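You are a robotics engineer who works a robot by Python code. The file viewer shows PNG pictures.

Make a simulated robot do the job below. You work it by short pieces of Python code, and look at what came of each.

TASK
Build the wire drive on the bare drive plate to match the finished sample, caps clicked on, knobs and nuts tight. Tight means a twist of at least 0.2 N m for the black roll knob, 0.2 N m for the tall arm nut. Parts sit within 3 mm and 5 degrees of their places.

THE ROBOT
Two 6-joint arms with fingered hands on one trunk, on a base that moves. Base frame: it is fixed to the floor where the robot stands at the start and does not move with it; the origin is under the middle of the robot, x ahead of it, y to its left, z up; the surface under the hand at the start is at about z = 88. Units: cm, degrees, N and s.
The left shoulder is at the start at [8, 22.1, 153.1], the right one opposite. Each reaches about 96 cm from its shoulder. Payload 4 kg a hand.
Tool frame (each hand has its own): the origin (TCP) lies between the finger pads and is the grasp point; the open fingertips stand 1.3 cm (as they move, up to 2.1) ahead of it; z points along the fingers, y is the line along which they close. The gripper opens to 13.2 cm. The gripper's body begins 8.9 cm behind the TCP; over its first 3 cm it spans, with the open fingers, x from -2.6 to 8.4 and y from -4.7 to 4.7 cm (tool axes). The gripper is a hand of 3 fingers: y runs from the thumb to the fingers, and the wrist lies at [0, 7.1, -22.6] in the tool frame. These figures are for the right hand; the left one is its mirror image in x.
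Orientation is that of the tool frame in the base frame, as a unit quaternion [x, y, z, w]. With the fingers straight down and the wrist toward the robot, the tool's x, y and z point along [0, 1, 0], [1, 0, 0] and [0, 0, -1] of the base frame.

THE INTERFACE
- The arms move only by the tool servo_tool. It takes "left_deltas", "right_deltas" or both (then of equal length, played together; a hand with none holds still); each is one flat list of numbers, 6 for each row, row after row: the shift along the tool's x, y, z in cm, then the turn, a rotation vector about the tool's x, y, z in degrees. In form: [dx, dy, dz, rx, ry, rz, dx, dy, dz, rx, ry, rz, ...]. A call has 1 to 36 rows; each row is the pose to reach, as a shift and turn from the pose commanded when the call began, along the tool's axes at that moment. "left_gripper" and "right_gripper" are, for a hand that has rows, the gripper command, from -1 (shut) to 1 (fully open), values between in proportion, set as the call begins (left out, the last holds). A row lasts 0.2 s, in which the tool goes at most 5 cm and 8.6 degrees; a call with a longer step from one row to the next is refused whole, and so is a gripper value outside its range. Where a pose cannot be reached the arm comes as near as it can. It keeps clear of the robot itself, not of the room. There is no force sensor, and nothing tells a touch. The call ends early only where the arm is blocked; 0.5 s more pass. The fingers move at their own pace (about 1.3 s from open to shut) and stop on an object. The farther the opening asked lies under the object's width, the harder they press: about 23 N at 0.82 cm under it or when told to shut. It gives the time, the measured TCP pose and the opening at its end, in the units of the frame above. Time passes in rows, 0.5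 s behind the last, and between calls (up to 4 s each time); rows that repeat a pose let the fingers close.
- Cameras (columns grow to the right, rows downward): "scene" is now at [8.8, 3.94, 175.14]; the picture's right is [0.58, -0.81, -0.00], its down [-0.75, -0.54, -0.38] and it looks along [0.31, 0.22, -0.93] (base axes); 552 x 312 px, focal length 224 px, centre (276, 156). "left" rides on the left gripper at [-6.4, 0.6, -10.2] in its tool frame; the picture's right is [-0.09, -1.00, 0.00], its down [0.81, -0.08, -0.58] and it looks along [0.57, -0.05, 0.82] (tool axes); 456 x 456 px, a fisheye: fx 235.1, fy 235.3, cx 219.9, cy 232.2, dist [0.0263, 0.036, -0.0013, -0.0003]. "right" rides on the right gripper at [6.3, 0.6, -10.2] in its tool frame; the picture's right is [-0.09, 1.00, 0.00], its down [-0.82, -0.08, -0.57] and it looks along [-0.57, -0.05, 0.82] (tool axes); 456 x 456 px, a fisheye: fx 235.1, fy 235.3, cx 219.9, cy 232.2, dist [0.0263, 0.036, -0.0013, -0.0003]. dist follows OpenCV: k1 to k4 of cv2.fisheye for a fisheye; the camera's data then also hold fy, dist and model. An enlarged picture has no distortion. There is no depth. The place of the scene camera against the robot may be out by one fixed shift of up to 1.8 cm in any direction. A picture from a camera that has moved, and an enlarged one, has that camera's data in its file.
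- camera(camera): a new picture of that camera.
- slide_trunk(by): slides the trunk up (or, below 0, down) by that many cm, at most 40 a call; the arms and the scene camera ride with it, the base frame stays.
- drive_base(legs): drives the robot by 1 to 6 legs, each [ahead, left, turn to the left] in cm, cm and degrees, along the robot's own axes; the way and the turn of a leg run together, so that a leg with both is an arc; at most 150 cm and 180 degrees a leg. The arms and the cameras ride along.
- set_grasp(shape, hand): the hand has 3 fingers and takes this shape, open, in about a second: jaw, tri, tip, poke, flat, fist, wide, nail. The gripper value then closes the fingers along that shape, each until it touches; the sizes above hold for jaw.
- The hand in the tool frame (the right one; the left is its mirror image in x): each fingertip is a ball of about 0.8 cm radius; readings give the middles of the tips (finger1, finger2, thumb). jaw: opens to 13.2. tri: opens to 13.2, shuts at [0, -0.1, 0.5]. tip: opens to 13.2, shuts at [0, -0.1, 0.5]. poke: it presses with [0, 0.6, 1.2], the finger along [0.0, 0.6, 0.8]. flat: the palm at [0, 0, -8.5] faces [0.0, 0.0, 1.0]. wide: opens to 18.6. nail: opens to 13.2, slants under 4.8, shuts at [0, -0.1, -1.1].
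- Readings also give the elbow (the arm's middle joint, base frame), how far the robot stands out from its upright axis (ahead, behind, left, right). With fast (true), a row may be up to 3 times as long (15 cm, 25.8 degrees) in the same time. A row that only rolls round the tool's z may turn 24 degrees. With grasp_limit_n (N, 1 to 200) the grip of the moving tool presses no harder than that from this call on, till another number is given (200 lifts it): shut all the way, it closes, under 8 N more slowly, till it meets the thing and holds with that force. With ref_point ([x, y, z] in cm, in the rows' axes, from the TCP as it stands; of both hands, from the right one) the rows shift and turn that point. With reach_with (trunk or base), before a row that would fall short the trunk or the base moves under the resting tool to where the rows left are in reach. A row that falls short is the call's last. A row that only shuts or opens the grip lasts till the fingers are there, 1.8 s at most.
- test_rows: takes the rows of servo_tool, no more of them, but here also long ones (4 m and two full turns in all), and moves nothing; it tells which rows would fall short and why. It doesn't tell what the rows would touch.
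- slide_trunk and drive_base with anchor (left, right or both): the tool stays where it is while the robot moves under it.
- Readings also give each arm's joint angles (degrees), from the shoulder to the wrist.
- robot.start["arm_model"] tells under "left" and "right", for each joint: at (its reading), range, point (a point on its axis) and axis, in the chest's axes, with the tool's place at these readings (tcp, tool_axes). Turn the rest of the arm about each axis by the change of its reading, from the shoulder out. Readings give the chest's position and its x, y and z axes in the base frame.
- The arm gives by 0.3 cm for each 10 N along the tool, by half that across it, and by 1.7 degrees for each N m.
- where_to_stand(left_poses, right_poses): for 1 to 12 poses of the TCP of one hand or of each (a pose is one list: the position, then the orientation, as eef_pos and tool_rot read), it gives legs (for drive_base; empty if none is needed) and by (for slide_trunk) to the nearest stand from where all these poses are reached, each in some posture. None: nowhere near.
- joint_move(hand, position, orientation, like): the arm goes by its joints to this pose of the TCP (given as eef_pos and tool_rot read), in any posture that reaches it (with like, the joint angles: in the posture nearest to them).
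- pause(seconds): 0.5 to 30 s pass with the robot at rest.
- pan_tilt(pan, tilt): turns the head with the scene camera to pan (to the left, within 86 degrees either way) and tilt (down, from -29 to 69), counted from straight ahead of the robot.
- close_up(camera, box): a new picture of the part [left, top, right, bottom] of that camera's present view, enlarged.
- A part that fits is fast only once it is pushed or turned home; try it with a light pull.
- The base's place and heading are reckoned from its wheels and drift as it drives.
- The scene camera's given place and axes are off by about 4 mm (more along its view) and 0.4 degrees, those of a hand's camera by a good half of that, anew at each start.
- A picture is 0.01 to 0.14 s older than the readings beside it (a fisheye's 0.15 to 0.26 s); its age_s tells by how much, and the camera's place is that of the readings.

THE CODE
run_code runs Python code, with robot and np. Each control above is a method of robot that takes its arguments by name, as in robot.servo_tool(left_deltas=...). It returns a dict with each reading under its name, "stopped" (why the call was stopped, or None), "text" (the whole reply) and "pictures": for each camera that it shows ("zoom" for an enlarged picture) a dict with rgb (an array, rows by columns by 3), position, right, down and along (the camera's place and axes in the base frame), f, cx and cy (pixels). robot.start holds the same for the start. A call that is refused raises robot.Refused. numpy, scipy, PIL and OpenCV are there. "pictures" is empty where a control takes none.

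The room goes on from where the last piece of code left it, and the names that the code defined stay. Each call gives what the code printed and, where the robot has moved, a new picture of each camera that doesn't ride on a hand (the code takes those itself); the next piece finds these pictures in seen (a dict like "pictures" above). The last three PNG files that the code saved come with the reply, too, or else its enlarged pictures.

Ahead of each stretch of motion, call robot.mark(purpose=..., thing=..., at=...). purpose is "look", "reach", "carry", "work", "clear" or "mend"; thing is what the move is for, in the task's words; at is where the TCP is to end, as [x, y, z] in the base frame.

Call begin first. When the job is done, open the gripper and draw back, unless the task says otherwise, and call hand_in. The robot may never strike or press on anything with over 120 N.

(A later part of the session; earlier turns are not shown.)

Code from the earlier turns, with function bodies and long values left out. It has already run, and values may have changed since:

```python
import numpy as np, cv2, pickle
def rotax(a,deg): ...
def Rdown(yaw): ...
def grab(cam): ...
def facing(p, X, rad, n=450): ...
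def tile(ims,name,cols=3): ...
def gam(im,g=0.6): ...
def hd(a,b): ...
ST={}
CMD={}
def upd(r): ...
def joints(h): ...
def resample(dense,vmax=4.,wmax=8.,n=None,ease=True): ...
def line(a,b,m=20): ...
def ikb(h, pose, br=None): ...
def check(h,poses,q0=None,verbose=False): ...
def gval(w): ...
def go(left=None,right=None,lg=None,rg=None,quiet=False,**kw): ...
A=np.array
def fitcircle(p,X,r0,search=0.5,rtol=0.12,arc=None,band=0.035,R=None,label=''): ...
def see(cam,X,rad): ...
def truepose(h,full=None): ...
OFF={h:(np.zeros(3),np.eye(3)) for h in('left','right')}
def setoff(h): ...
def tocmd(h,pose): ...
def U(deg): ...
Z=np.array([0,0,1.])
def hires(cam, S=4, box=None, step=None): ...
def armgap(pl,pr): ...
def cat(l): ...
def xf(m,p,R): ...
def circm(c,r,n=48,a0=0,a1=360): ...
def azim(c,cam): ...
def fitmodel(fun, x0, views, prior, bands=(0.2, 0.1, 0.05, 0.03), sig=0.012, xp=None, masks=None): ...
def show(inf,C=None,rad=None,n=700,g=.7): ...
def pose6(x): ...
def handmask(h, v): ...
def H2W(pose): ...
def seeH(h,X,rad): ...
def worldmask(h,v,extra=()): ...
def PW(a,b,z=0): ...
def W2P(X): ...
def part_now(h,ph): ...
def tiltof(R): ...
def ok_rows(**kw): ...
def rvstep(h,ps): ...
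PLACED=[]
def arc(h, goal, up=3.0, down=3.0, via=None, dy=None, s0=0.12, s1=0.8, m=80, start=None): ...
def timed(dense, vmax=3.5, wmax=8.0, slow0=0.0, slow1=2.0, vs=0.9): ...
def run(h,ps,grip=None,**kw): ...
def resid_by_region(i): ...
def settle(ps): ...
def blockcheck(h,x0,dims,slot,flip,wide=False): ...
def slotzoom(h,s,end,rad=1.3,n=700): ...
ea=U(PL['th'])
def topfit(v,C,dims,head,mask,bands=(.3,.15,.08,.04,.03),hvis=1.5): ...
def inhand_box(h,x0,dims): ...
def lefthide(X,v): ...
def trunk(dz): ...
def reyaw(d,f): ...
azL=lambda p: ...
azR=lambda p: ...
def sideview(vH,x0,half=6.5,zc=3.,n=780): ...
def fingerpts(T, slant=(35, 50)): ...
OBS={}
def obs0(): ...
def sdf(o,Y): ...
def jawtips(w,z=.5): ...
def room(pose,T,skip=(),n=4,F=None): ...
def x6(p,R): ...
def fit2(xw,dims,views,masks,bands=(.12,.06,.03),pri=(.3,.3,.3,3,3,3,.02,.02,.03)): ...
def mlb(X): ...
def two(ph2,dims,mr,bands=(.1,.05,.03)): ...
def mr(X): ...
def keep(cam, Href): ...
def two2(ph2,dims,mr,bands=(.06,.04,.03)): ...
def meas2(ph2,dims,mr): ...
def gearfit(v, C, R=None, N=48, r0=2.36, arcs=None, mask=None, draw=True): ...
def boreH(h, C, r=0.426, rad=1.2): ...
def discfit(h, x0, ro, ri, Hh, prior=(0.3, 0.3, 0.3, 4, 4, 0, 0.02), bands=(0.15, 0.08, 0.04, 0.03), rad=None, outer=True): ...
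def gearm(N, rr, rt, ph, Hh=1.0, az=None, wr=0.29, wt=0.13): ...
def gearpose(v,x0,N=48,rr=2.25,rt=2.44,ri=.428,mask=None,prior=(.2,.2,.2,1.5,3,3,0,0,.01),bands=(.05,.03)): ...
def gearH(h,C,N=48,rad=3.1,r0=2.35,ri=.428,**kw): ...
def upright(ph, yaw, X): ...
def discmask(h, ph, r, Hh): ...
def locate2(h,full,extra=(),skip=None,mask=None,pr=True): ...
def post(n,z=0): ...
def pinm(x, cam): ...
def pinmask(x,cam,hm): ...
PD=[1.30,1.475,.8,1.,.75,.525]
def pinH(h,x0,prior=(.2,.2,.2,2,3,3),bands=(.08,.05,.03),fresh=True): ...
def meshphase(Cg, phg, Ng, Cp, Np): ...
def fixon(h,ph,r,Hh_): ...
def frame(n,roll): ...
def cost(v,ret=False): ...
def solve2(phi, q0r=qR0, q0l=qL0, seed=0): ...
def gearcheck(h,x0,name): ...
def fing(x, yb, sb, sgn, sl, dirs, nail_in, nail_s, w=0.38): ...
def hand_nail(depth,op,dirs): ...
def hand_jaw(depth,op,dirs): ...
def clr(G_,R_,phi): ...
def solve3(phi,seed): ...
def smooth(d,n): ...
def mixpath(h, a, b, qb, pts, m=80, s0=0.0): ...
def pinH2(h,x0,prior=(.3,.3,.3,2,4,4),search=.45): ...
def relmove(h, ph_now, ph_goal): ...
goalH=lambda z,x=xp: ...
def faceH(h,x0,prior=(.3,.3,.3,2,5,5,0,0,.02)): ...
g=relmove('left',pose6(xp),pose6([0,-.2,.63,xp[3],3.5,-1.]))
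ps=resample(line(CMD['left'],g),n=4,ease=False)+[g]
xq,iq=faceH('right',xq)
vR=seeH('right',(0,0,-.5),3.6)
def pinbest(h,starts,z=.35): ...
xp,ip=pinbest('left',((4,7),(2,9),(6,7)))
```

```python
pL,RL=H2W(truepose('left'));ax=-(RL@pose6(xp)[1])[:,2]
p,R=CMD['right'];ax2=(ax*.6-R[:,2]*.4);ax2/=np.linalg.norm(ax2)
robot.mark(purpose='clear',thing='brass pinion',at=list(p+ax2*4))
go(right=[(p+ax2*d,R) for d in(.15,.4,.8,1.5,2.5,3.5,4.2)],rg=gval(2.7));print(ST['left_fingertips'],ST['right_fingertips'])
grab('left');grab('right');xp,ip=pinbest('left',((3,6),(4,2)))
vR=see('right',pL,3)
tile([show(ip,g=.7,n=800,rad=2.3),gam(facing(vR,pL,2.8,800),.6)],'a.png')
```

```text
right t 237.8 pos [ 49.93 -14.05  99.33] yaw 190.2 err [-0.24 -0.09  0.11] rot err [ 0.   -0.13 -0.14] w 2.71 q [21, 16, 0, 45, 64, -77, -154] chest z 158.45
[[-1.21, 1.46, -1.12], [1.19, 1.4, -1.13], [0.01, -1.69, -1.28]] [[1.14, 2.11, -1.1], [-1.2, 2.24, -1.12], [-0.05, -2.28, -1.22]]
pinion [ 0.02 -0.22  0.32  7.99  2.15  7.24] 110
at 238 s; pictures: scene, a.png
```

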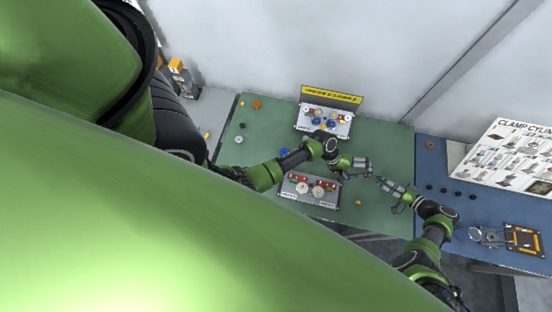

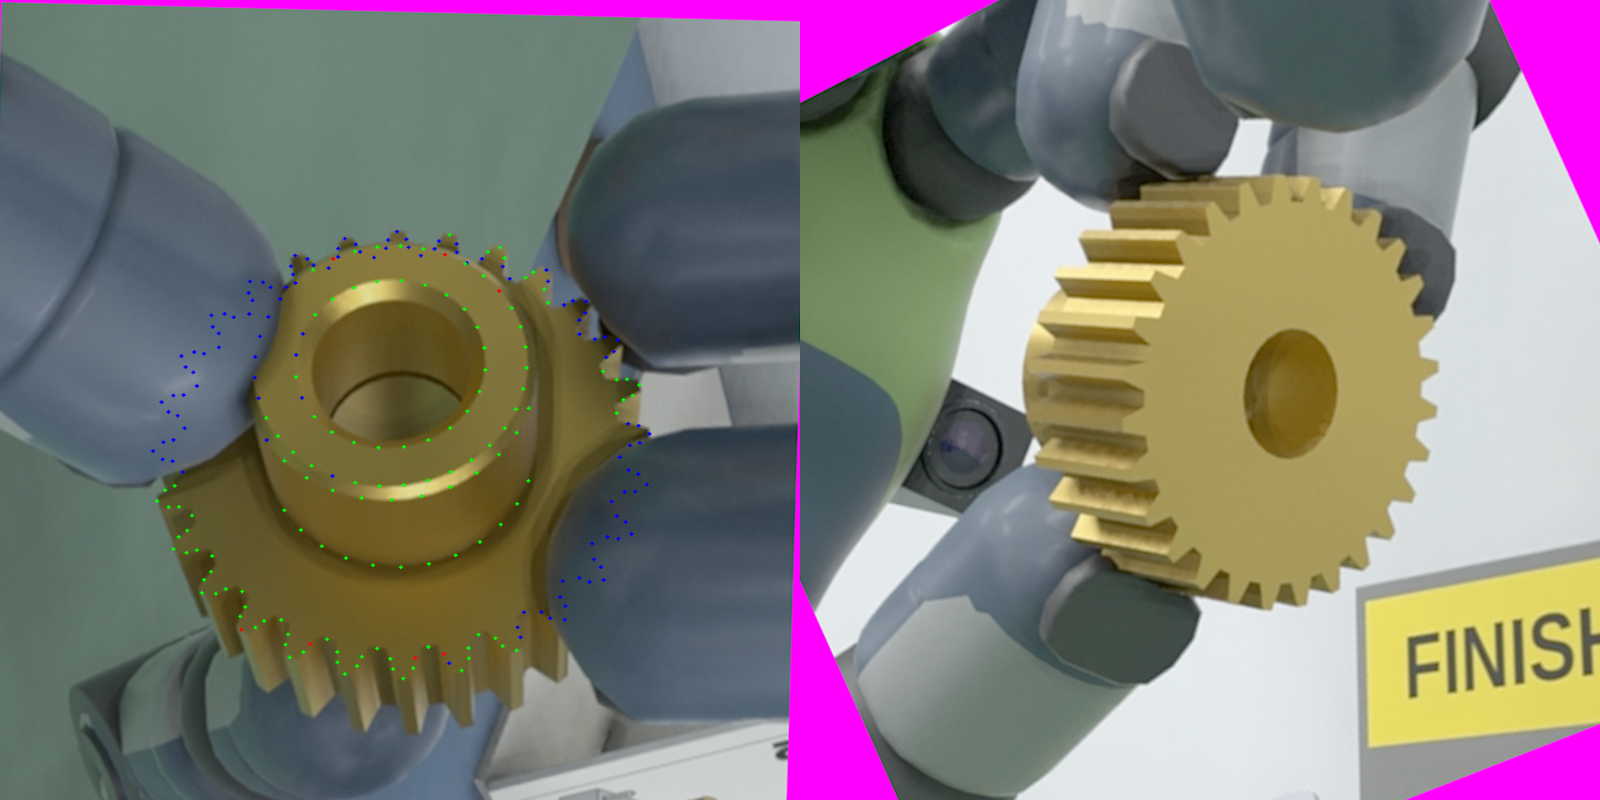

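```python
xp0=xp.copy();r=robot.pause(seconds=1.5);upd(r);print(ST['left_fingertips'])
grab('left');xp,ip=pinbest('left',((2,7),));print(np.round(xp-xp0,3))
```

```text
[[-1.21, 1.46, -1.12], [1.19, 1.4, -1.13], [0.01, -1.69, -1.28]]
pinion [ 0.02 -0.22  0.32  7.88  2.25  7.31] 110
[-0.    0.   -0.   -0.11  0.09  0.07]
at 239 s; pictures: scene, 1339_zoom.png
```

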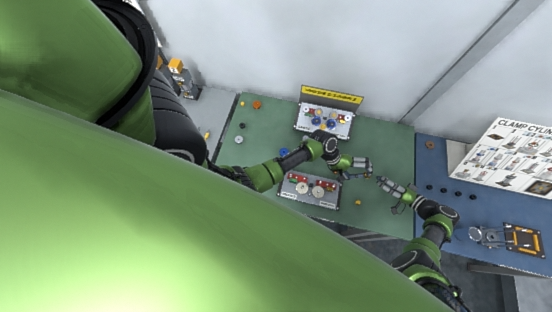

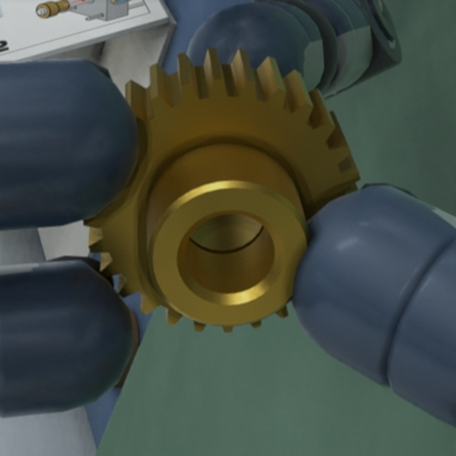

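```python
phP=pose6(xp);ywP=.8+90-xp[3]+9*360/28;print(ywP)
OFF['left']=(A([0,0,.15]),np.eye(3))
gl=tocmd('left',upright(phP,ywP+8,A([47,-7,93.5])));qlg=ikb('left',gl)
gr=(A([50,-28,97.]),Rdown(168));qrg=ikb('right',gr);print(qlg.round(),qrg.round(),joints('left').round(),joints('right').round())
dl=mixpath('left',CMD['left'],gl,qlg,[A([48.5,-8.5,99.5]),A([47.2,-7,96.])])
dr=mixpath('right',CMD['right'],gr,qrg,[A([51,-21,100]),A([50,-27,99])])
pl=smooth(dl,19)+[gl];pr=smooth(dr,17)+[gr]*3
print(rvstep('right',pr),rvstep('left',pl),check('right',pr)[0],check('left',pl)[0])
for a,b in list(zip(pl,pr))[::2]:
    lowl=min((a[0]+a[1]@A(v,float))[2] for v in((-8.5,0,-11),(0,-6,-4),(0,6,-4),(0,0,1)));lowr=min((b[0]+b[1]@A(v,float))[2] for v in((8.5,0,-11),(0,-6,-4),(0,6,-4),(0,0,0)))
    print(a[0].round(1),b[0].round(1),round(lowl,1),round(lowr,1),armgap(a,b),room(a,None,n=1,F=fingerpts(ST['left_fingertips'],(12,45))))
print(ok_rows(left=pl,right=pr))
```

```text
198.63420076017863
[ -47.   17.    0.   65.  -43.  -79. -102.] [   7.   -4.    0.   99.   -4.  -55. -174.] [-20.   2.   0.  79.  36. -70. -52.] [  21.   16.    0.   45.   64.  -77. -154.]
(np.float64(1.29), np.float64(7.92)) (np.float64(0.62), np.float64(8.44)) -2.202281832893817 31.055936248709102
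[ 48.9 -10.4  99.6] [ 50.2 -14.6  99.3] 95.2 94.1 (np.float64(-0.5), 6, 6) [(6.41, 'studR')]
[48.8 -9.9 99.5] [ 50.4 -16.5  99.4] 95.4 95.0 (np.float64(1.7), 6, 6) [(6.73, 'studR')]
[48.6 -9.3 99.1] [ 50.5 -18.8  99.5] 95.8 96.2 (np.float64(4.7), 6, 6) [(7.38, 'studR')]
[48.3 -8.7 98.5] [ 50.5 -21.4  99.4] 96.2 97.5 (np.float64(7.9), 6, 6) [(8.19, 'plate')]
[48.  -8.1 97.6] [ 50.4 -23.8  99.1] 96.7 98.8 (np.float64(10.9), 6, 6) [(8.33, 'plate')]
[47.6 -7.7 96.6] [ 50.2 -25.7  98.6] 95.7 98.6 (np.float64(12.0), 5, 5) [(7.72, 'plate')]
[47.3 -7.3 95.4] [ 50.1 -27.   98. ] 94.5 98.0 (np.float64(12.4), 5, 5) [(6.66, 'studR')]
[47.  -7.1 94.4] [ 50.  -27.7  97.4] 93.4 97.4 (np.float64(9.4), 8, 8) [(5.73, 'studR')]
[46.9 -7.1 93.6] [ 50. -28.  97.] 92.6 97.0 (np.float64(5.4), 3, 3) [(4.93, 'plate')]
[46.8 -7.1 93. ] [ 50. -28.  97.] 92.0 97.0 (np.float64(4.1), 3, 2) [(4.35, 'plate')]
right hand would fall short: row 14, 15, 16, 17, 18, 19 (row 14: joint 6 at its end (1 is at the shoulder); short by 0.7 cm and 6.0 degrees; no clear posture reaches the last pose from here; it does with the base 7.1 cm ahead and 7.1 to the left; it does with the tool turned by [-3.0, -15.0, 0.0] degrees about the base axes; with reach_with the robot looks for a place from which the rows are in reach)
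left fingertips at the last pose, as now bent (base frame): [[44.9, -6.9, 94.3], [46.1, -9.0, 94.0], [48.3, -6.6, 94.4]]
right fingertips at the last pose, as now bent (base frame): [[47.5, -28.8, 98.2], [47.9, -26.4, 98.2], [52.0, -28.5, 98.3]]
False
at 239 s; pictures: scene
```

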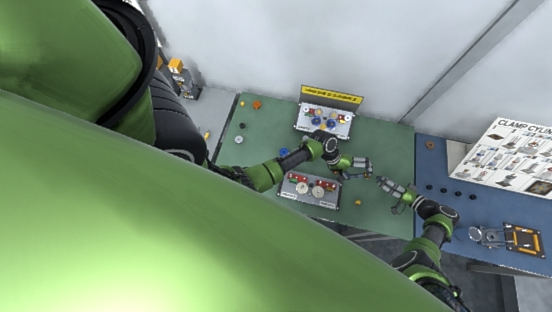

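```python
gr=(A([50,-27,97.]),Rdown(152));qrg=ikb('right',gr)
dr=mixpath('right',CMD['right'],gr,qrg,[A([51,-21,100]),A([50,-26,99])])
pl=smooth(dl,22)+[gl];pr=smooth(dr,18)+[gr]*5
print(rvstep('right',pr),rvstep('left',pl),check('right',pr)[0],check('left',pl)[0],min(armgap(a,b)[0] for a,b in list(zip(pl,pr))[6:]))
assert ok_rows(left=pl,right=pr)
robot.mark(purpose='carry',thing='brass pinion',at=list(post('pinion',-1)))
r=go(left=pl,right=pr);print(r['stopped'],ST['left_fingertips'])
grab('left');xp,ip=pinbest('left',((2,7),))
tile([show(ip,g=.7,n=800,rad=2.3)],'a.png')
```

```text
(np.float64(1.13), np.float64(7.22)) (np.float64(0.54), np.float64(7.3)) 16.867935357519997 31.07553479111236 1.7
left t 244.4 pos [46.76 -7.21 93.11] yaw 206.3 err [-0.05 -0.13  0.09] rot err [ 0.05  0.12 -0.15] w 1.63 q [-47, 17, 0, 64, -43, -78, -101] chest z 158.44
right t 244.4 pos [ 49.8  -27.06  97.02] yaw 152.1 err [-0.2  -0.06  0.02] rot err [ 0.22 -0.14  0.1 ] w 2.71 q [3, -4, 0, 99, -19, -58, -150] chest z 158.44
None [[-1.21, 1.53, -1.09], [1.19, 1.4, -1.13], [0.01, -1.69, -1.28]]
pinion [ 0.04 -0.2   0.28  8.6   1.59  7.54] 121
at 244 s; pictures: scene, a.png
```

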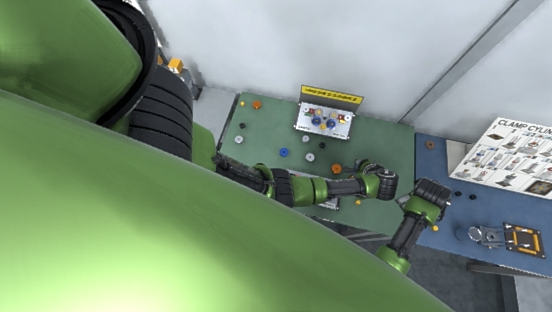

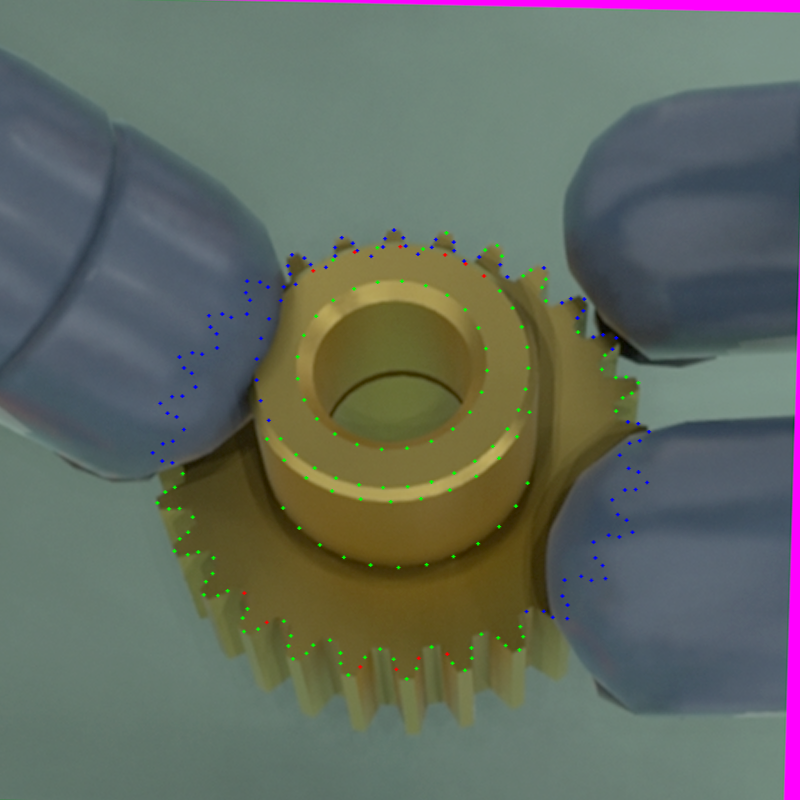

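```python
phP=pose6(xp);ywP=.8+90-xp[3]+9*360/28;FN=lambda T:fingerpts(T,(12,45))
OFF['left']=(A([.03,-.03,.2]),np.eye(3))
goal=tocmd('left',upright(phP,ywP,post('pinion',1+.45)))
for zb in(1.,.5,.2): g=upright(phP,ywP,post('pinion')*[1,1,0]+Z*(90.6+zb));print(zb,room(g,None,F=FN(ST['left_fingertips'])),room(g,None,F=FN([[-1.2,1.9,-1.1],[1.2,1.9,-1.1],[0,-2.1,-1.25]])))
d=arc('left',goal,up=0,down=1.4,via=[(43,-5.5,95.2),(35,1,95.2)])
ps=smooth(resample(d,n=80,ease=False),13)+[goal]*2;print(rvstep('left',ps),min(room(q,None,F=FN(ST['left_fingertips']))[0] for q in ps),min(room(q,None,F=A([[0,0,0,1.6]]))[0] for q in ps[:-5]))
run('left',ps)
def pincheck():
    Hh=hires('left');x,ip=pinbest('left',((xp[4],xp[5]),),z=xp[2]);ph=pose6(x)
    il=locate2('left',Hh,mask=discmask('left',(ph[0]+Z,ph[1]),1.6,2.));setoff('left')
    p,R=part_now('left',ph);print('bottom',W2P(p-R[:,2])-W2P(post('pinion')),'tilt',tiltof(R),'phase err',(hd(p,p+R[:,0])-.8+6.43)%12.857-6.43)
    tile([show(il,g=.8),show(ip,g=.8,rad=2.3)],'a.png',2);return x,ph
xp,phP=pincheck()
```

```text
1.0 [(0.29, 'pinion'), (1.13, 'gearR'), (1.14, 'black'), (1.33, 'gearL')] [(0.69, 'pinion'), (0.83, 'black'), (1.1, 'gearR'), (1.32, 'gearL')]
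0.5 [(0.28, 'pinion'), (0.75, 'gearR'), (0.8, 'black'), (1.02, 'gearL')] [(0.5, 'black'), (0.69, 'pinion'), (0.72, 'gearR'), (1.0, 'plate')]
0.2 [(0.28, 'pinion'), (0.55, 'gearR'), (0.58, 'black'), (0.74, 'plate')] [(0.31, 'black'), (0.51, 'gearR'), (0.69, 'pinion'), (0.7, 'plate')]
(np.float64(1.97), np.float64(0.91)) (1.63, 'pinion') (-0.08, 'rollR')
left t 247.7 pos [32.05  3.17 93.57] yaw 198.1 err [ 0.1  -0.17  0.15] rot err [-0.01  0.13  0.29] w 1.69 q [-54, -12, 0, 100, -42, -82, -107] chest z 158.44
   rows 15 tips [[-1.24, 1.57, -0.98], [1.18, 1.5, -1.13], [0.01, -1.69, -1.28]]
pinion [ 0.04 -0.13  0.3   8.42  0.02  7.9 ] 136
left cam err [-0.14  0.07  0.12 -0.01 -0.11  0.05] sd [0.01 0.01 0.01] n 278 273 inl 0.91 scores [243, 243, 243, 130, 130, 127]
left true-cmd [ 0.1  -0.06  0.18] [0.03 0.04 0.04]
bottom [0.06 0.01 0.45] tilt [ 0.17 -1.56] phase err -0.2594246602874577
at 248 s; pictures: scene, a.png
```

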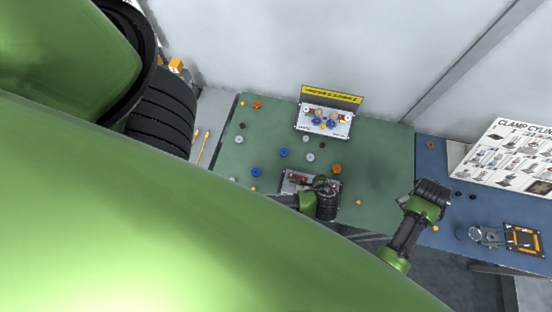

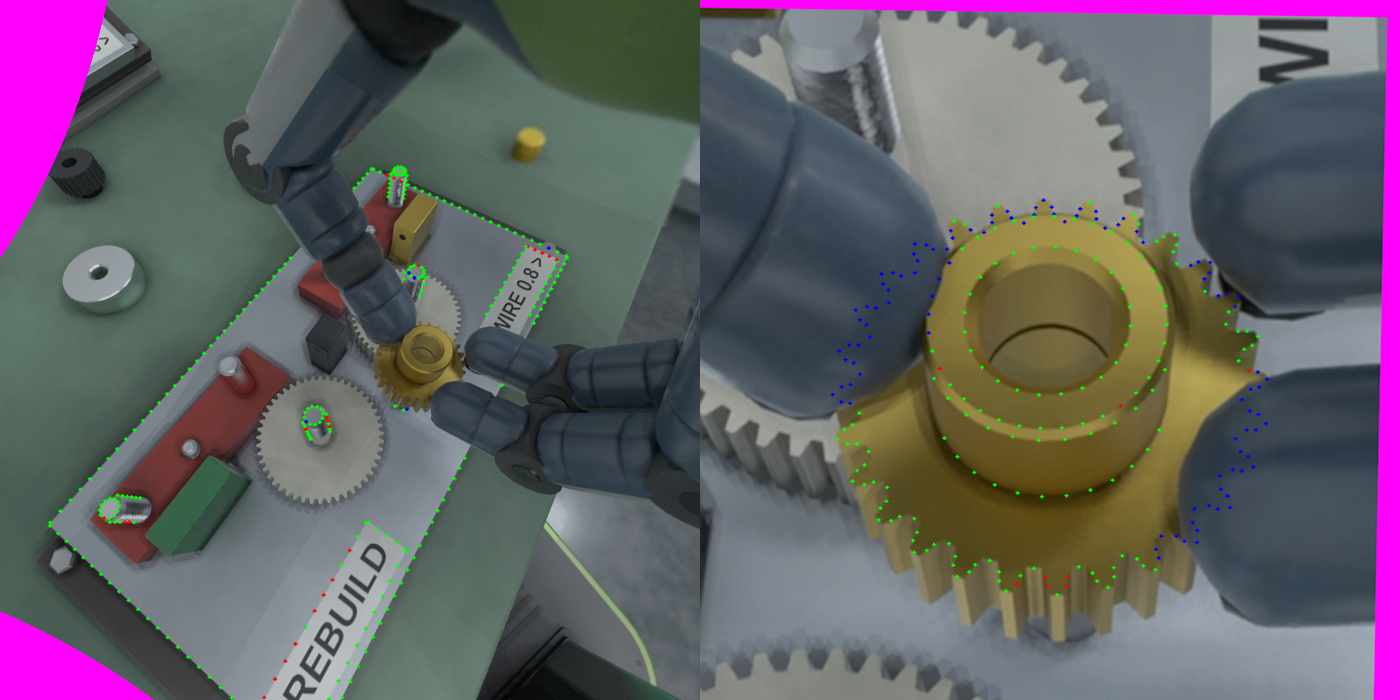

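```python
g1=tocmd('left',upright(phP,ywP+.2,post('pinion',1+.3)+ea*.02))
ps=resample(line(CMD['left'],g1),n=2)+[g1]+[(g1[0]-Z*d,g1[1]) for d in(.18,.36,.56,.8,1.,1.05,1.05)]
run('left',ps);xp,phP=pincheck()
```

```text
left t 250.3 pos [31.94  3.43 92.29] yaw 198.0 err [-0.01  0.06  0.07] rot err [ 0.12 -0.11 -0.06] w 0.01 q [-53, -12, 0, 98, -41, -80, -107] chest z 158.44
   rows 10 tips [[-1.24, 0.5, -1.04], [1.2, 0.53, -1.02], [0.0, -0.69, -1.27]]
pinion [-0.2  -0.66  0.43  5.52 -2.34  8.56] 19
left cam err [-0.09  0.04  0.06  0.06 -0.03 -0.14] sd [0.01 0.01 0.01] n 267 264 inl 0.86 scores [221, 221, 221, 221, 128, 109]
left true-cmd [0.04 0.02 0.24] [ 0.05 -0.26 -0.25]
bottom [ 0.24  0.53 -0.59] tilt [ 0.11 -2.73] phase err -3.3452291007088704
at 250 s; pictures: scene, a.png
```

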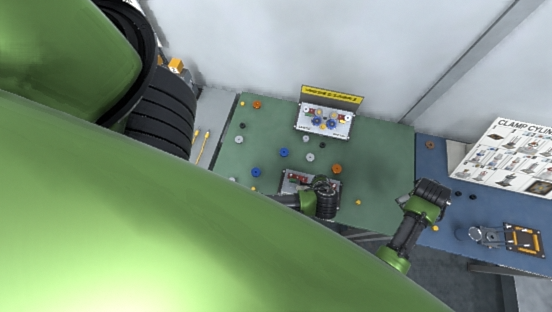

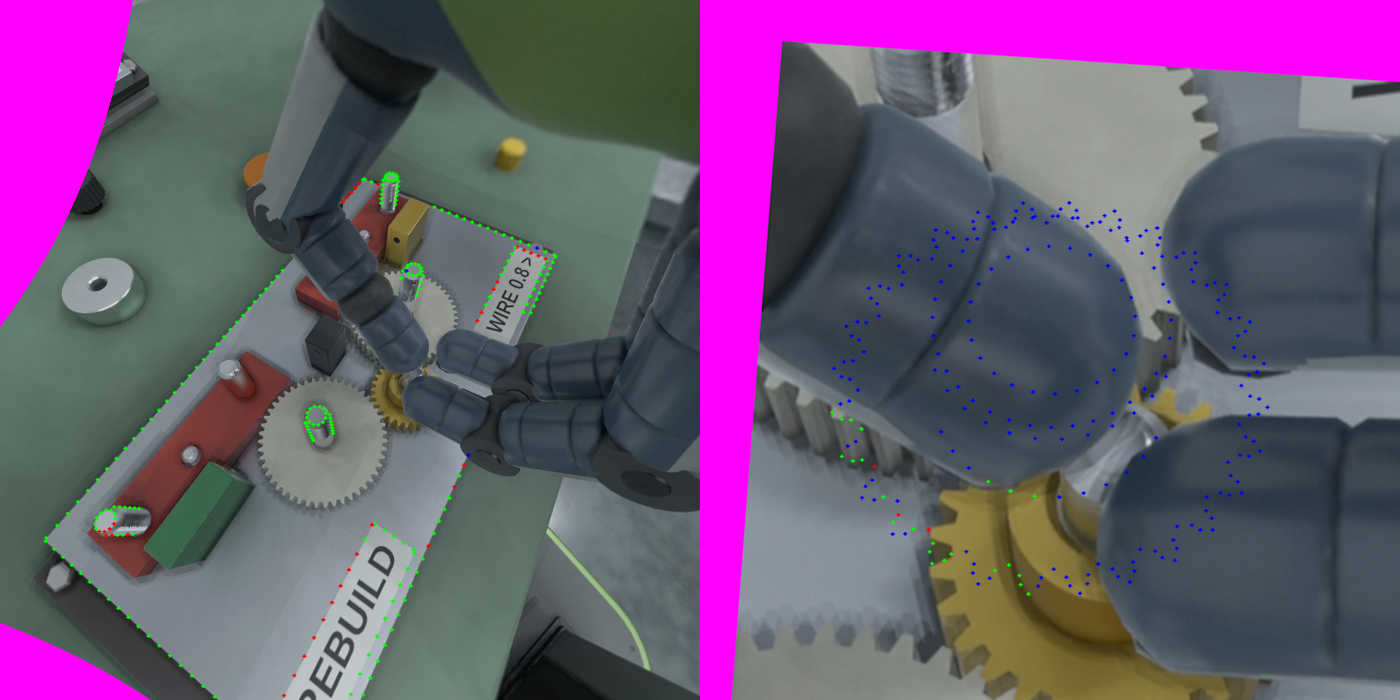

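```python
robot.mark(purpose='clear',thing='brass pinion',at=list(CMD['left'][0]+Z*3))
p,R=CMD['left'];go(left=[(p+Z*z,R) for z in(.15,.6,1.4,2.3,3.,3.2,3.2)],lg=gval(3.0))
PLACED.append(((-1.5,-5.4,-.05),(1.5,-2.4,1.05)));OBS['pin_rim']=('c',0,-3.915,1.45,0,1.02);OBS['pin_hub']=('c',0,-3.915,.8,1,2.02)
Hh=hires('left');il=locate2('left',Hh);setoff('left')
C=post('pinion')*[1,1,0]+Z*90.6;v=see('left',C+Z*.3,2.6);hm=worldmask('left',v);best=None
for ph_ in np.arange(0,12.8,3.2):
    xx=np.r_[C,ph_,0,0,PD];x,sd,inf=fitmodel(lambda x,k:pinm(x,v['position']),xx,[v],[.1,.1,.3,2,2,2]+[0]*6,bands=(.1,.05,.03),masks=[pinmask(xx,v['position'],hm)])
    sc=(inf[0]['w']*(np.abs(inf[0]['e'])<.015)).sum()
    if best is None or sc>best[0]: best=(sc,x,inf[0])
print(W2P(best[1][:3]),best[1][3:6],best[0])
tile([show(best[2],g=.8,rad=2.4,n=800),gam(facing(v,C,2.4,800),.8)],'a.png',2)
```

```text
left t 252.0 pos [31.96  3.35 95.48] yaw 198.0 err [ 0.01 -0.02  0.06] rot err [ 0.12 -0.11 -0.06] w 2.97 q [-53, -12, 0, 103, -40, -84, -110] chest z 158.44
left cam err [-0.17 -0.03 -0.02 -0.02 -0.09 -0.04] sd [0.02 0.01 0.01] n 308 302 inl 0.88 scores [258, 258, 258, 258, 156, 116]
left true-cmd [ 0.03 -0.05  0.02] [-0.   -0.24 -0.24]
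[ 0.06 -3.9   0.89] [9.91 0.11 0.04] 226.71756
at 252 s; pictures: scene, a.png
```

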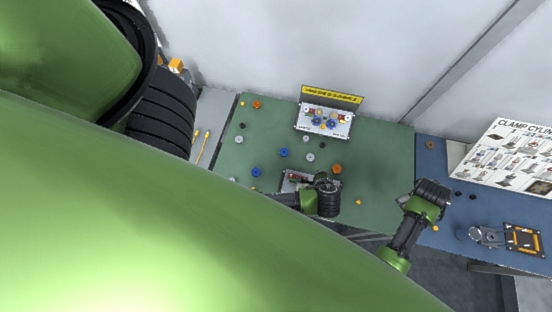

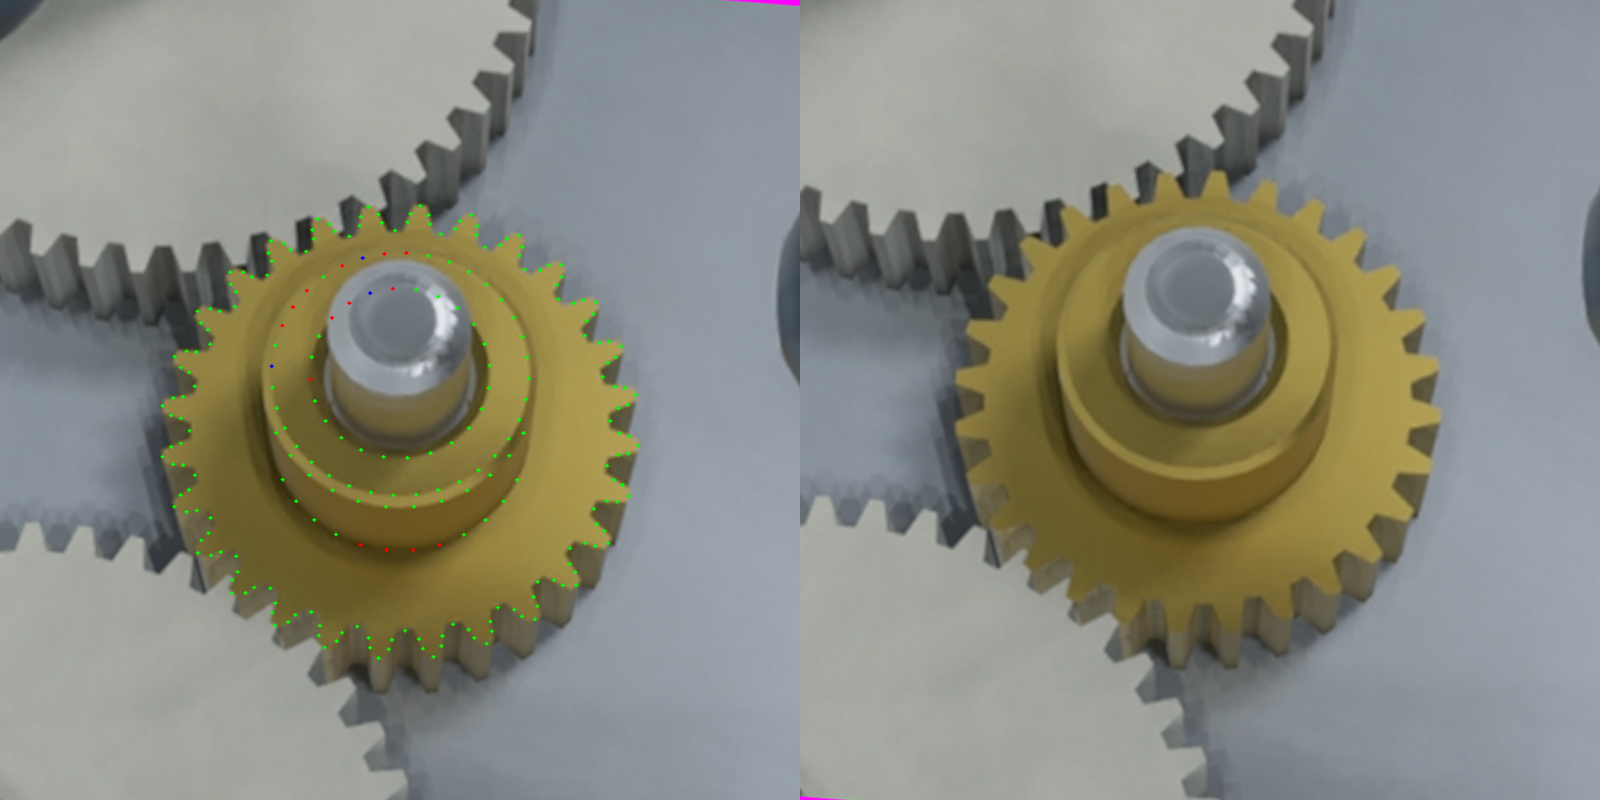

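```python
BA=A([42.0,22.65,0]);robot.mark(purpose='reach',thing='blue roll',at=list(BA+Z*89.5))
r=robot.set_grasp(shape='jaw',hand='left');upd(r)
OFF['left']=(A([0.,-.05,.12]),np.eye(3))
goal=tocmd('left',(BA+Z*91.6,Rdown(205)))
ps=settle(timed(arc('left',goal,up=0,down=2.5,via=[CMD['left'][0]+A([1.5,3,1.2])]),slow1=1.));print(len(ps),check('left',ps)[0],min(room(q,jawtips(9))[0] for q in ps))
run('left',ps,gval(5.2))
grab('left');setoff('left');v=see('left',BA+Z*88.8,2.9)
tile([gam(facing(v,BA+Z*88.8,2.7,900),.7)],'a.png',2)
```

```text
13 29.639540344095593 (0.9, 'studL')
left t 255.7 pos [42.01 22.81 91.55] yaw 205.0 err [0.01 0.11 0.07] rot err [0.06 0.1  0.  ] w 5.2 q [-5, -15, 0, 100, -24, -51, -140] chest z 158.44
   rows 13 tips [[-1.26, 3.42, 0.45], [1.18, 3.43, 0.59], [-0.03, -3.46, 0.38]]
left true-cmd [ 0.13 -0.03 -0.05] [-0.01  0.14 -0.01]
at 256 s; pictures: scene, a.png
```

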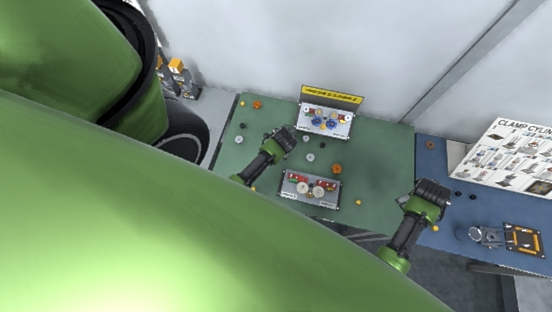

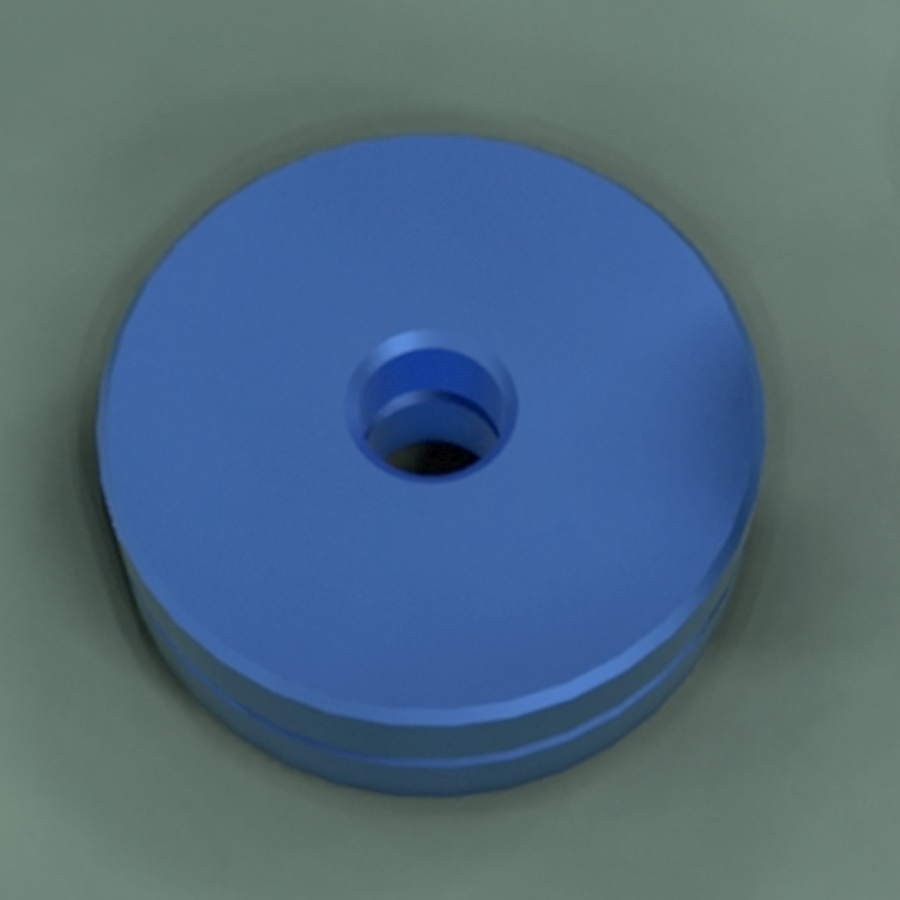

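```python
src='''
def rollm(x,cam):
    # x: top centre(3), tilts(2), R, chamfer, mouth r, H
    p,R=pose6(np.r_[x[:3],0,x[3:5]]);c=R.T@(cam-p);az=azim(np.zeros(3),c);Ro,ch_,rm,Ht=x[5:9]
    return xf(cat([circm((0,0,0),rm,36),circm((0,0,-ch_),Ro,90),circm((0,0,0),Ro-ch_,24,az-50,az+50),circm((0,0,-Ht+ch_),Ro,24,az-50,az+50)]),p,R)
def rollH(h,x0,D,prior=(.3,.3,.3,3,3,0,0,0,0),search=.4,bands=(.1,.05,.03,.025),pr=True):
    x0=np.r_[x0[:5]].astype(float);v=seeH(h,x0[:3]-Z*.5,D[0]+.7);hm=handmask(h,v)
    if search: x0[:3]=fitcircle(v,x0[:3],D[2],search,.05)['C']
    x,sd,inf=fitmodel(lambda x,k:rollm(x,v['position']),np.r_[x0,D],[v],prior,bands=bands,masks=[hm]);i=inf[0]
    if pr: print('roll in H',np.round(x,3),'sd',np.round(sd[:5],2),'inl %.2f'%(np.abs(i['e'][i['w']>0])<.015).mean())
    return x,i
def rp(x): return pose6(np.r_[x[:3],0,x[3:5]])
'''
open('lib27.py','w').write(src);exec(src)
pT,RT=H2W(truepose('left'));BL=[2.0,.07,.525,1.4]
xb,ib=rollH('left',np.r_[(BA+Z*89.3-pT)@RT,0,0],BL,prior=(.3,.3,.3,.2,.2,0,.03,.03,.05));Cb=pT+RT@xb[:3];print(Cb)
tile([show(ib,g=.7,n=900)],'a.png',2)
```

```text
roll in H [-0.17 -0.01 -2.54 -0.    0.04  2.    0.    0.51  1.3 ] sd [0.01 0.   0.02 0.18 0.18] inl 0.82
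[42.2  22.52 88.89]
at 256 s; pictures: a.png
```

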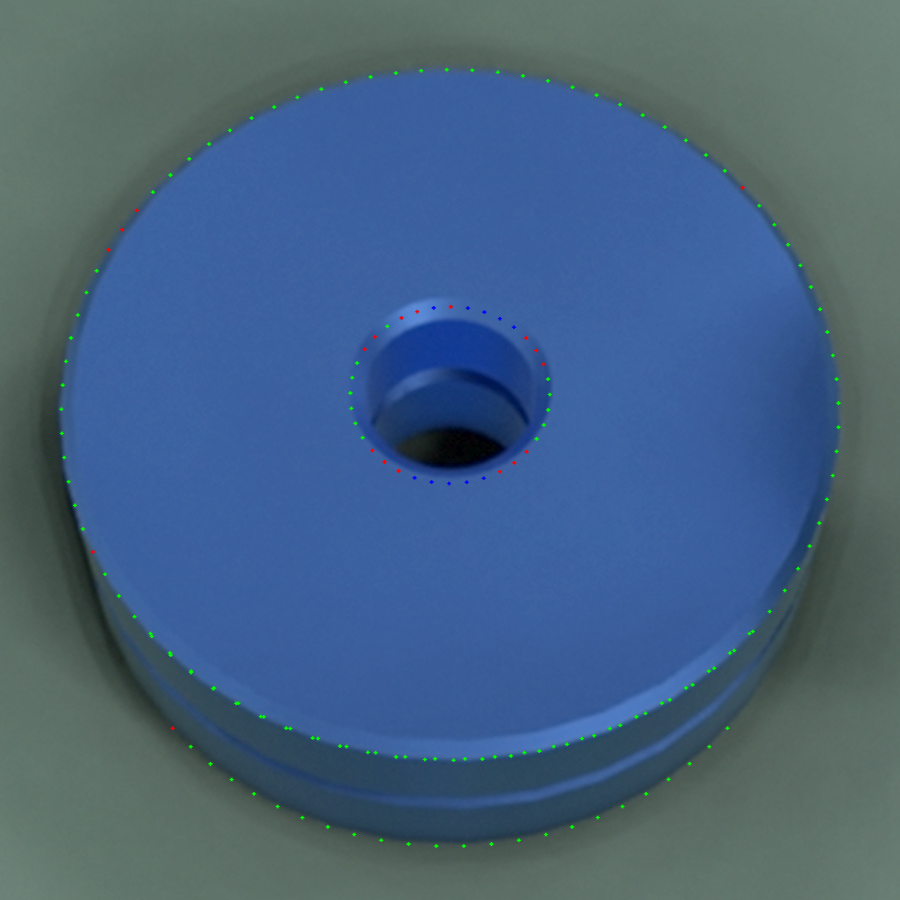

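```python
BL=[2.0,.07,.52,1.44]
xb,ib=rollH('left',np.r_[xb[:2],xb[2]+.07,0,0],BL,prior=(.3,.3,.3,.2,.2,0,0,.02,.05),search=0,bands=(.05,.03,.025));Cb=pT+RT@xb[:3]
g=tocmd('left',(Cb-U(205)*.06+RT[:,0]*.08,Rdown(205)@rotax([1,0,0],-1.0)));g=(A([g[0][0],g[0][1],89.3]),g[1]);print(CMD['left'][0]-g[0])
run('left',settle(timed(line(CMD['left'],g),vs=.55,slow1=3)),gval(4.7))
grab('left');xb2,ib2=rollH('left',[0,.06,xb[2]+2.15,0,0],xb[5:],prior=(.3,.3,.3,2,2,0,0,.02,.05))
tile([show(ib,g=.7,n=700),show(ib2,g=.7,n=700,rad=3)],'a.png',2)
```

```text
roll in H [-0.16 -0.01 -2.45  0.01 -0.04  2.    0.07  0.52  1.41] sd [0.01 0.   0.02 0.18 0.18] inl 0.94
[-0.09  0.05  2.18]
left t 256.9 pos [42.18 22.72 89.44] yaw 205.0 err [0.09 0.07 0.14] rot err [ 0.21 -0.23 -0.01] w 4.7 q [-5, -14, 0, 95, -25, -48, -139] chest z 158.44
   rows 6 tips [[-1.24, 3.1, 0.52], [1.2, 3.06, 0.49], [0.02, -3.23, 0.41]]
roll in H [-0.    0.03 -0.29 -0.51 -0.23  2.    0.07  0.52  1.4 ] sd [0.01 0.   0.03 0.37 0.32] inl 0.87
at 257 s; pictures: scene, a.png
```

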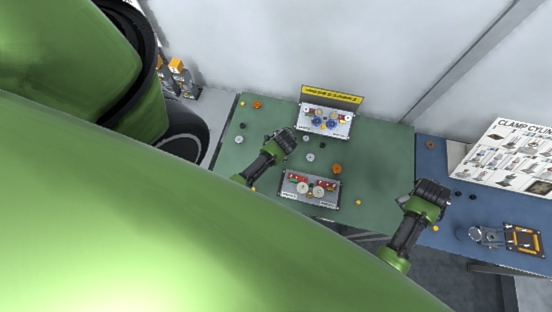

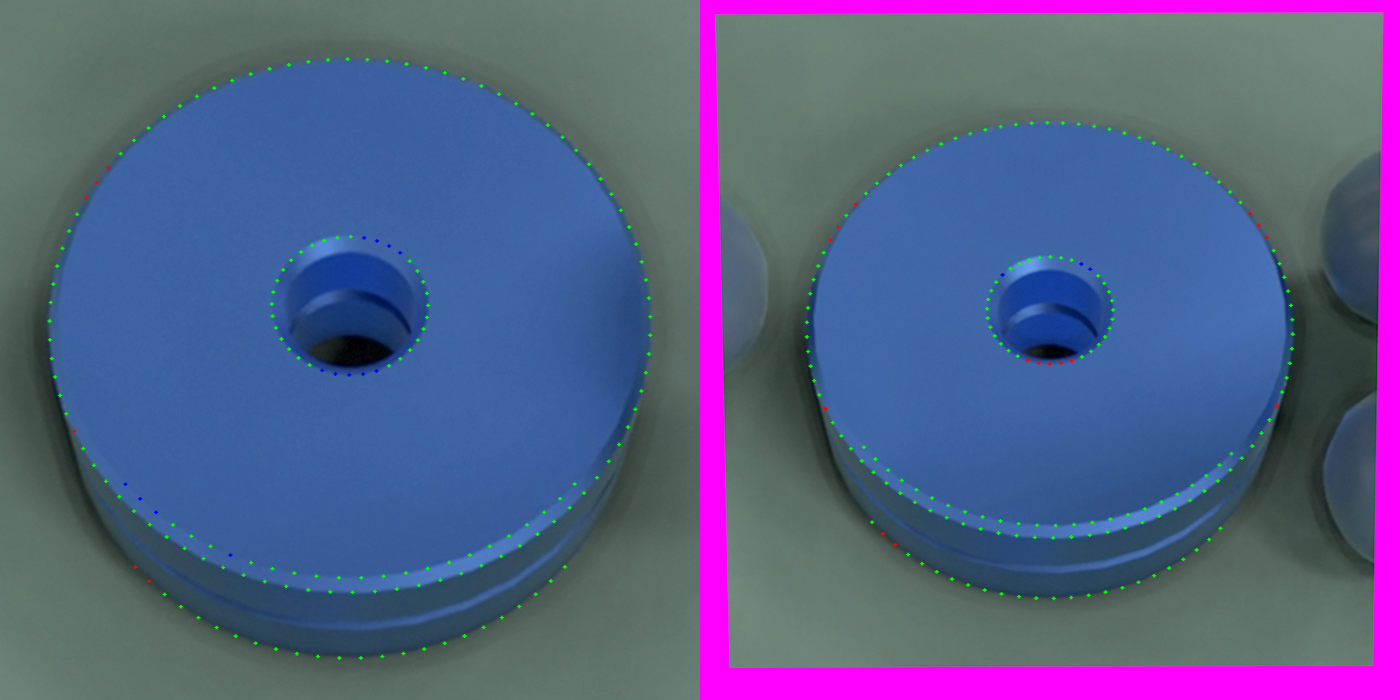

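```python
p,R=CMD['left'];g=(p-Z*.17,R);go(left=[g]*6,lg=-1,grasp_limit_n=9);print(ST['left_fingertips'])
grab('left');xb,ib=rollH('left',[0,.06,-.15,0,0],xb2[5:])
robot.mark(purpose='carry',thing='blue roll',at=list(PW(-3.3,-2.02,2.7)))
p,R=CMD['left'];run('left',[(p+Z*z,R) for z in(.25,.6,1.,1.2,1.2)])
grab('left');xb,ib2=rollH('left',xb,xb2[5:])
tile([show(ib,g=.7,n=700,rad=2.7),show(ib2,g=.7,n=700,rad=2.7)],'a.png',2)
```

```text
left t 258.4 pos [42.31 22.68 89.36] yaw 204.9 err [0.22 0.03 0.23] rot err [ 0.21 -0.23 -0.11] w 3.48 q [-5, -14, 0, 95, -25, -48, -139] chest z 158.44
[[-1.13, 2.3, 0.44], [1.24, 2.18, 0.53], [-0.02, -2.61, 0.25]]
roll in H [ 0.05 -0.02 -0.07 -0.56 -0.3   2.    0.07  0.52  1.4 ] sd [0.01 0.   0.02 0.42 0.27] inl 0.89
left t 259.8 pos [42.01 22.71 90.44] yaw 205.0 err [-0.08  0.06  0.11] rot err [-0.02  0.05 -0.01] w 3.44 q [-4, -14, 0, 97, -24, -50, -140] chest z 158.52
   rows 5 tips [[-1.19, 2.4, 0.46], [1.13, 2.26, 0.52], [-0.02, -2.61, 0.25]]
roll in H [ 0.04  0.03 -0.11 -0.93 -1.88  2.    0.07  0.52  1.4 ] sd [0.01 0.   0.02 0.37 0.24] inl 0.95
at 260 s; pictures: scene, a.png
```

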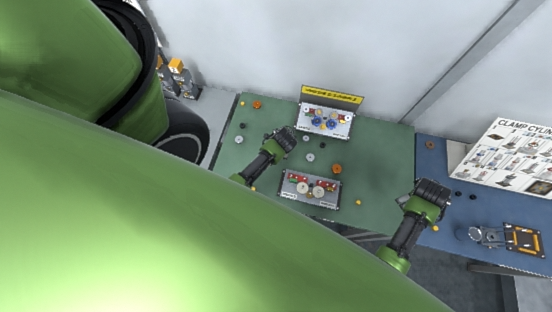

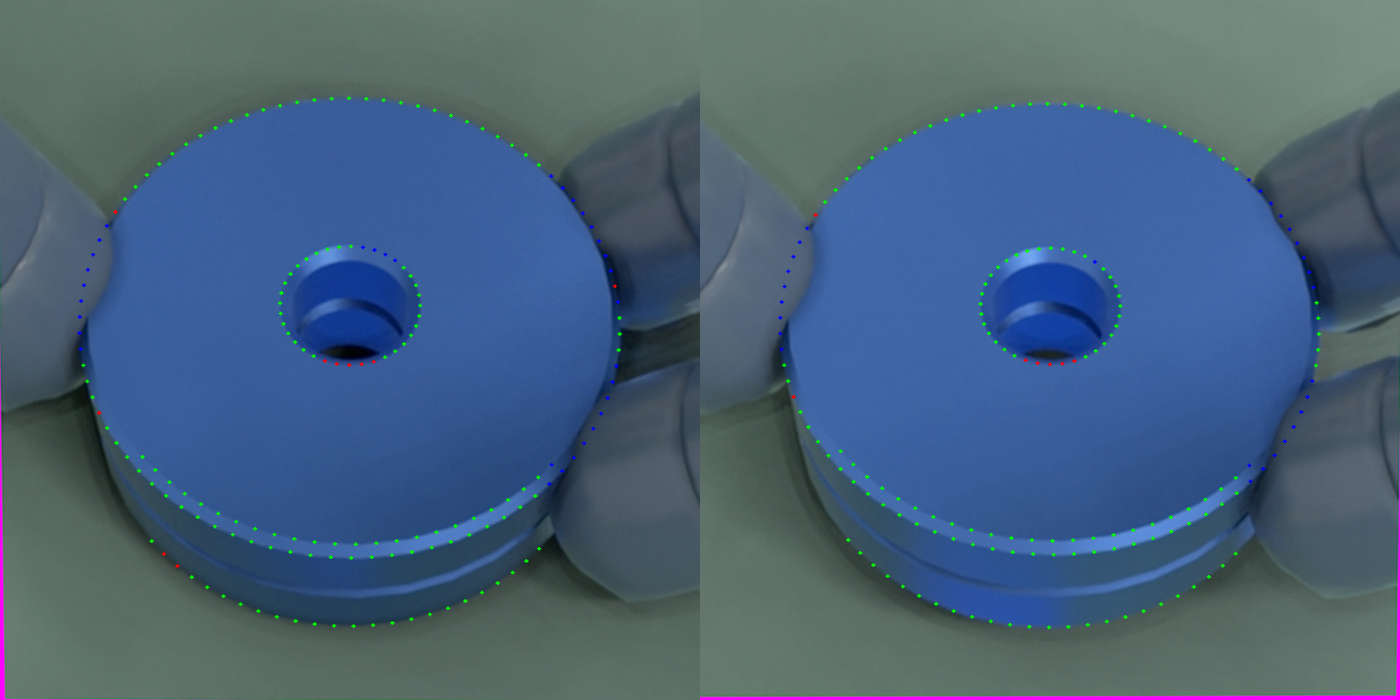

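```python
BL=list(xb2[5:]);phB=rp(xb)
for yw in(168,173,178): print(yw,[room(upright(phB,yw,post('rollL')*[1,1,0]+Z*(92.0+zb)),T_,skip=('rollL',),n=2) for zb,T_ in((.15,ST['left_fingertips']),(.2,jawtips(4.3)))])
OFF['left']=(A([.02,.04,.33]),np.eye(3))
goal=tocmd('left',upright(phB,171,post('rollL',1.4+.4)))
d=arc('left',goal,up=2.,down=1.0,via=[(39.5,18.5,96.3)])
ps=smooth(resample(d,n=100,ease=False),14)+[goal]*3;print(rvstep('left',ps),min(room(q,ST['left_fingertips'])[0] for q in ps),min(room(q,None,F=A([[a,b,-1.,.6] for a in(-1.5,0,1.5) for b in(-1.5,0,1.5)]))[0] for q in ps[:-5]))
run('left',ps)
def rollcheck(h,x0,D,tgt,search=.25):
    Hh=hires(h);x,ib=rollH(h,x0,D,search=search);ph=rp(x)
    il=locate2(h,Hh,mask=discmask(h,ph,D[0]+.12,D[3]));setoff(h)
    p,R=part_now(h,ph);print('bottom',W2P(p-R[:,2]*D[3])-W2P(tgt),'tilt',tiltof(R))
    tile([show(il,g=.8),show(ib,g=.7,rad=D[0]+.6)],'a.png',2);return x,ph
xb,phB=rollcheck('left',xb,BL,post('rollL'))
```

```text
168 [[(0.16, 'gearL'), (0.28, 'black')], [(0.02, 'black'), (0.31, 'armL')]]
173 [[(0.16, 'gearL'), (0.29, 'armL')], [(0.16, 'armL'), (0.28, 'black')]]
178 [[(0.16, 'gearL'), (0.25, 'apinL')], [(0.13, 'armL'), (0.3, 'apinL')]]
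(np.float64(2.02), np.float64(3.48)) (1.58, 'rollL') (0.99, 'rollL')
left t 263.2 pos [32.67  7.05 95.27] yaw 170.9 err [-0.04 -0.01  0.07] rot err [-0.14  0.07 -0.08] w 3.33 q [-36, -24, 0, 112, -19, -54, -146] chest z 158.53
   rows 17 tips [[-1.19, 2.4, 0.46], [1.13, 2.26, 0.52], [-0.02, -2.61, 0.25]]
roll in H [ 0.04  0.03 -0.16 -1.99 -0.12  2.    0.07  0.52  1.4 ] sd [0.01 0.   0.02 0.39 0.26] inl 0.99
left cam err [ 0.07  0.15  0.12 -0.05 -0.    0.03] sd [0.03 0.02 0.01] n 229 199 inl 0.81 scores [147, 147, 147, 147, 147, 104]
left true-cmd [0.03 0.01 0.18] [-0.23  0.1  -0.15]
bottom [ 0.09 -0.02  0.2 ] tilt [-2.14 -0.67]
at 263 s; pictures: scene, a.png
```

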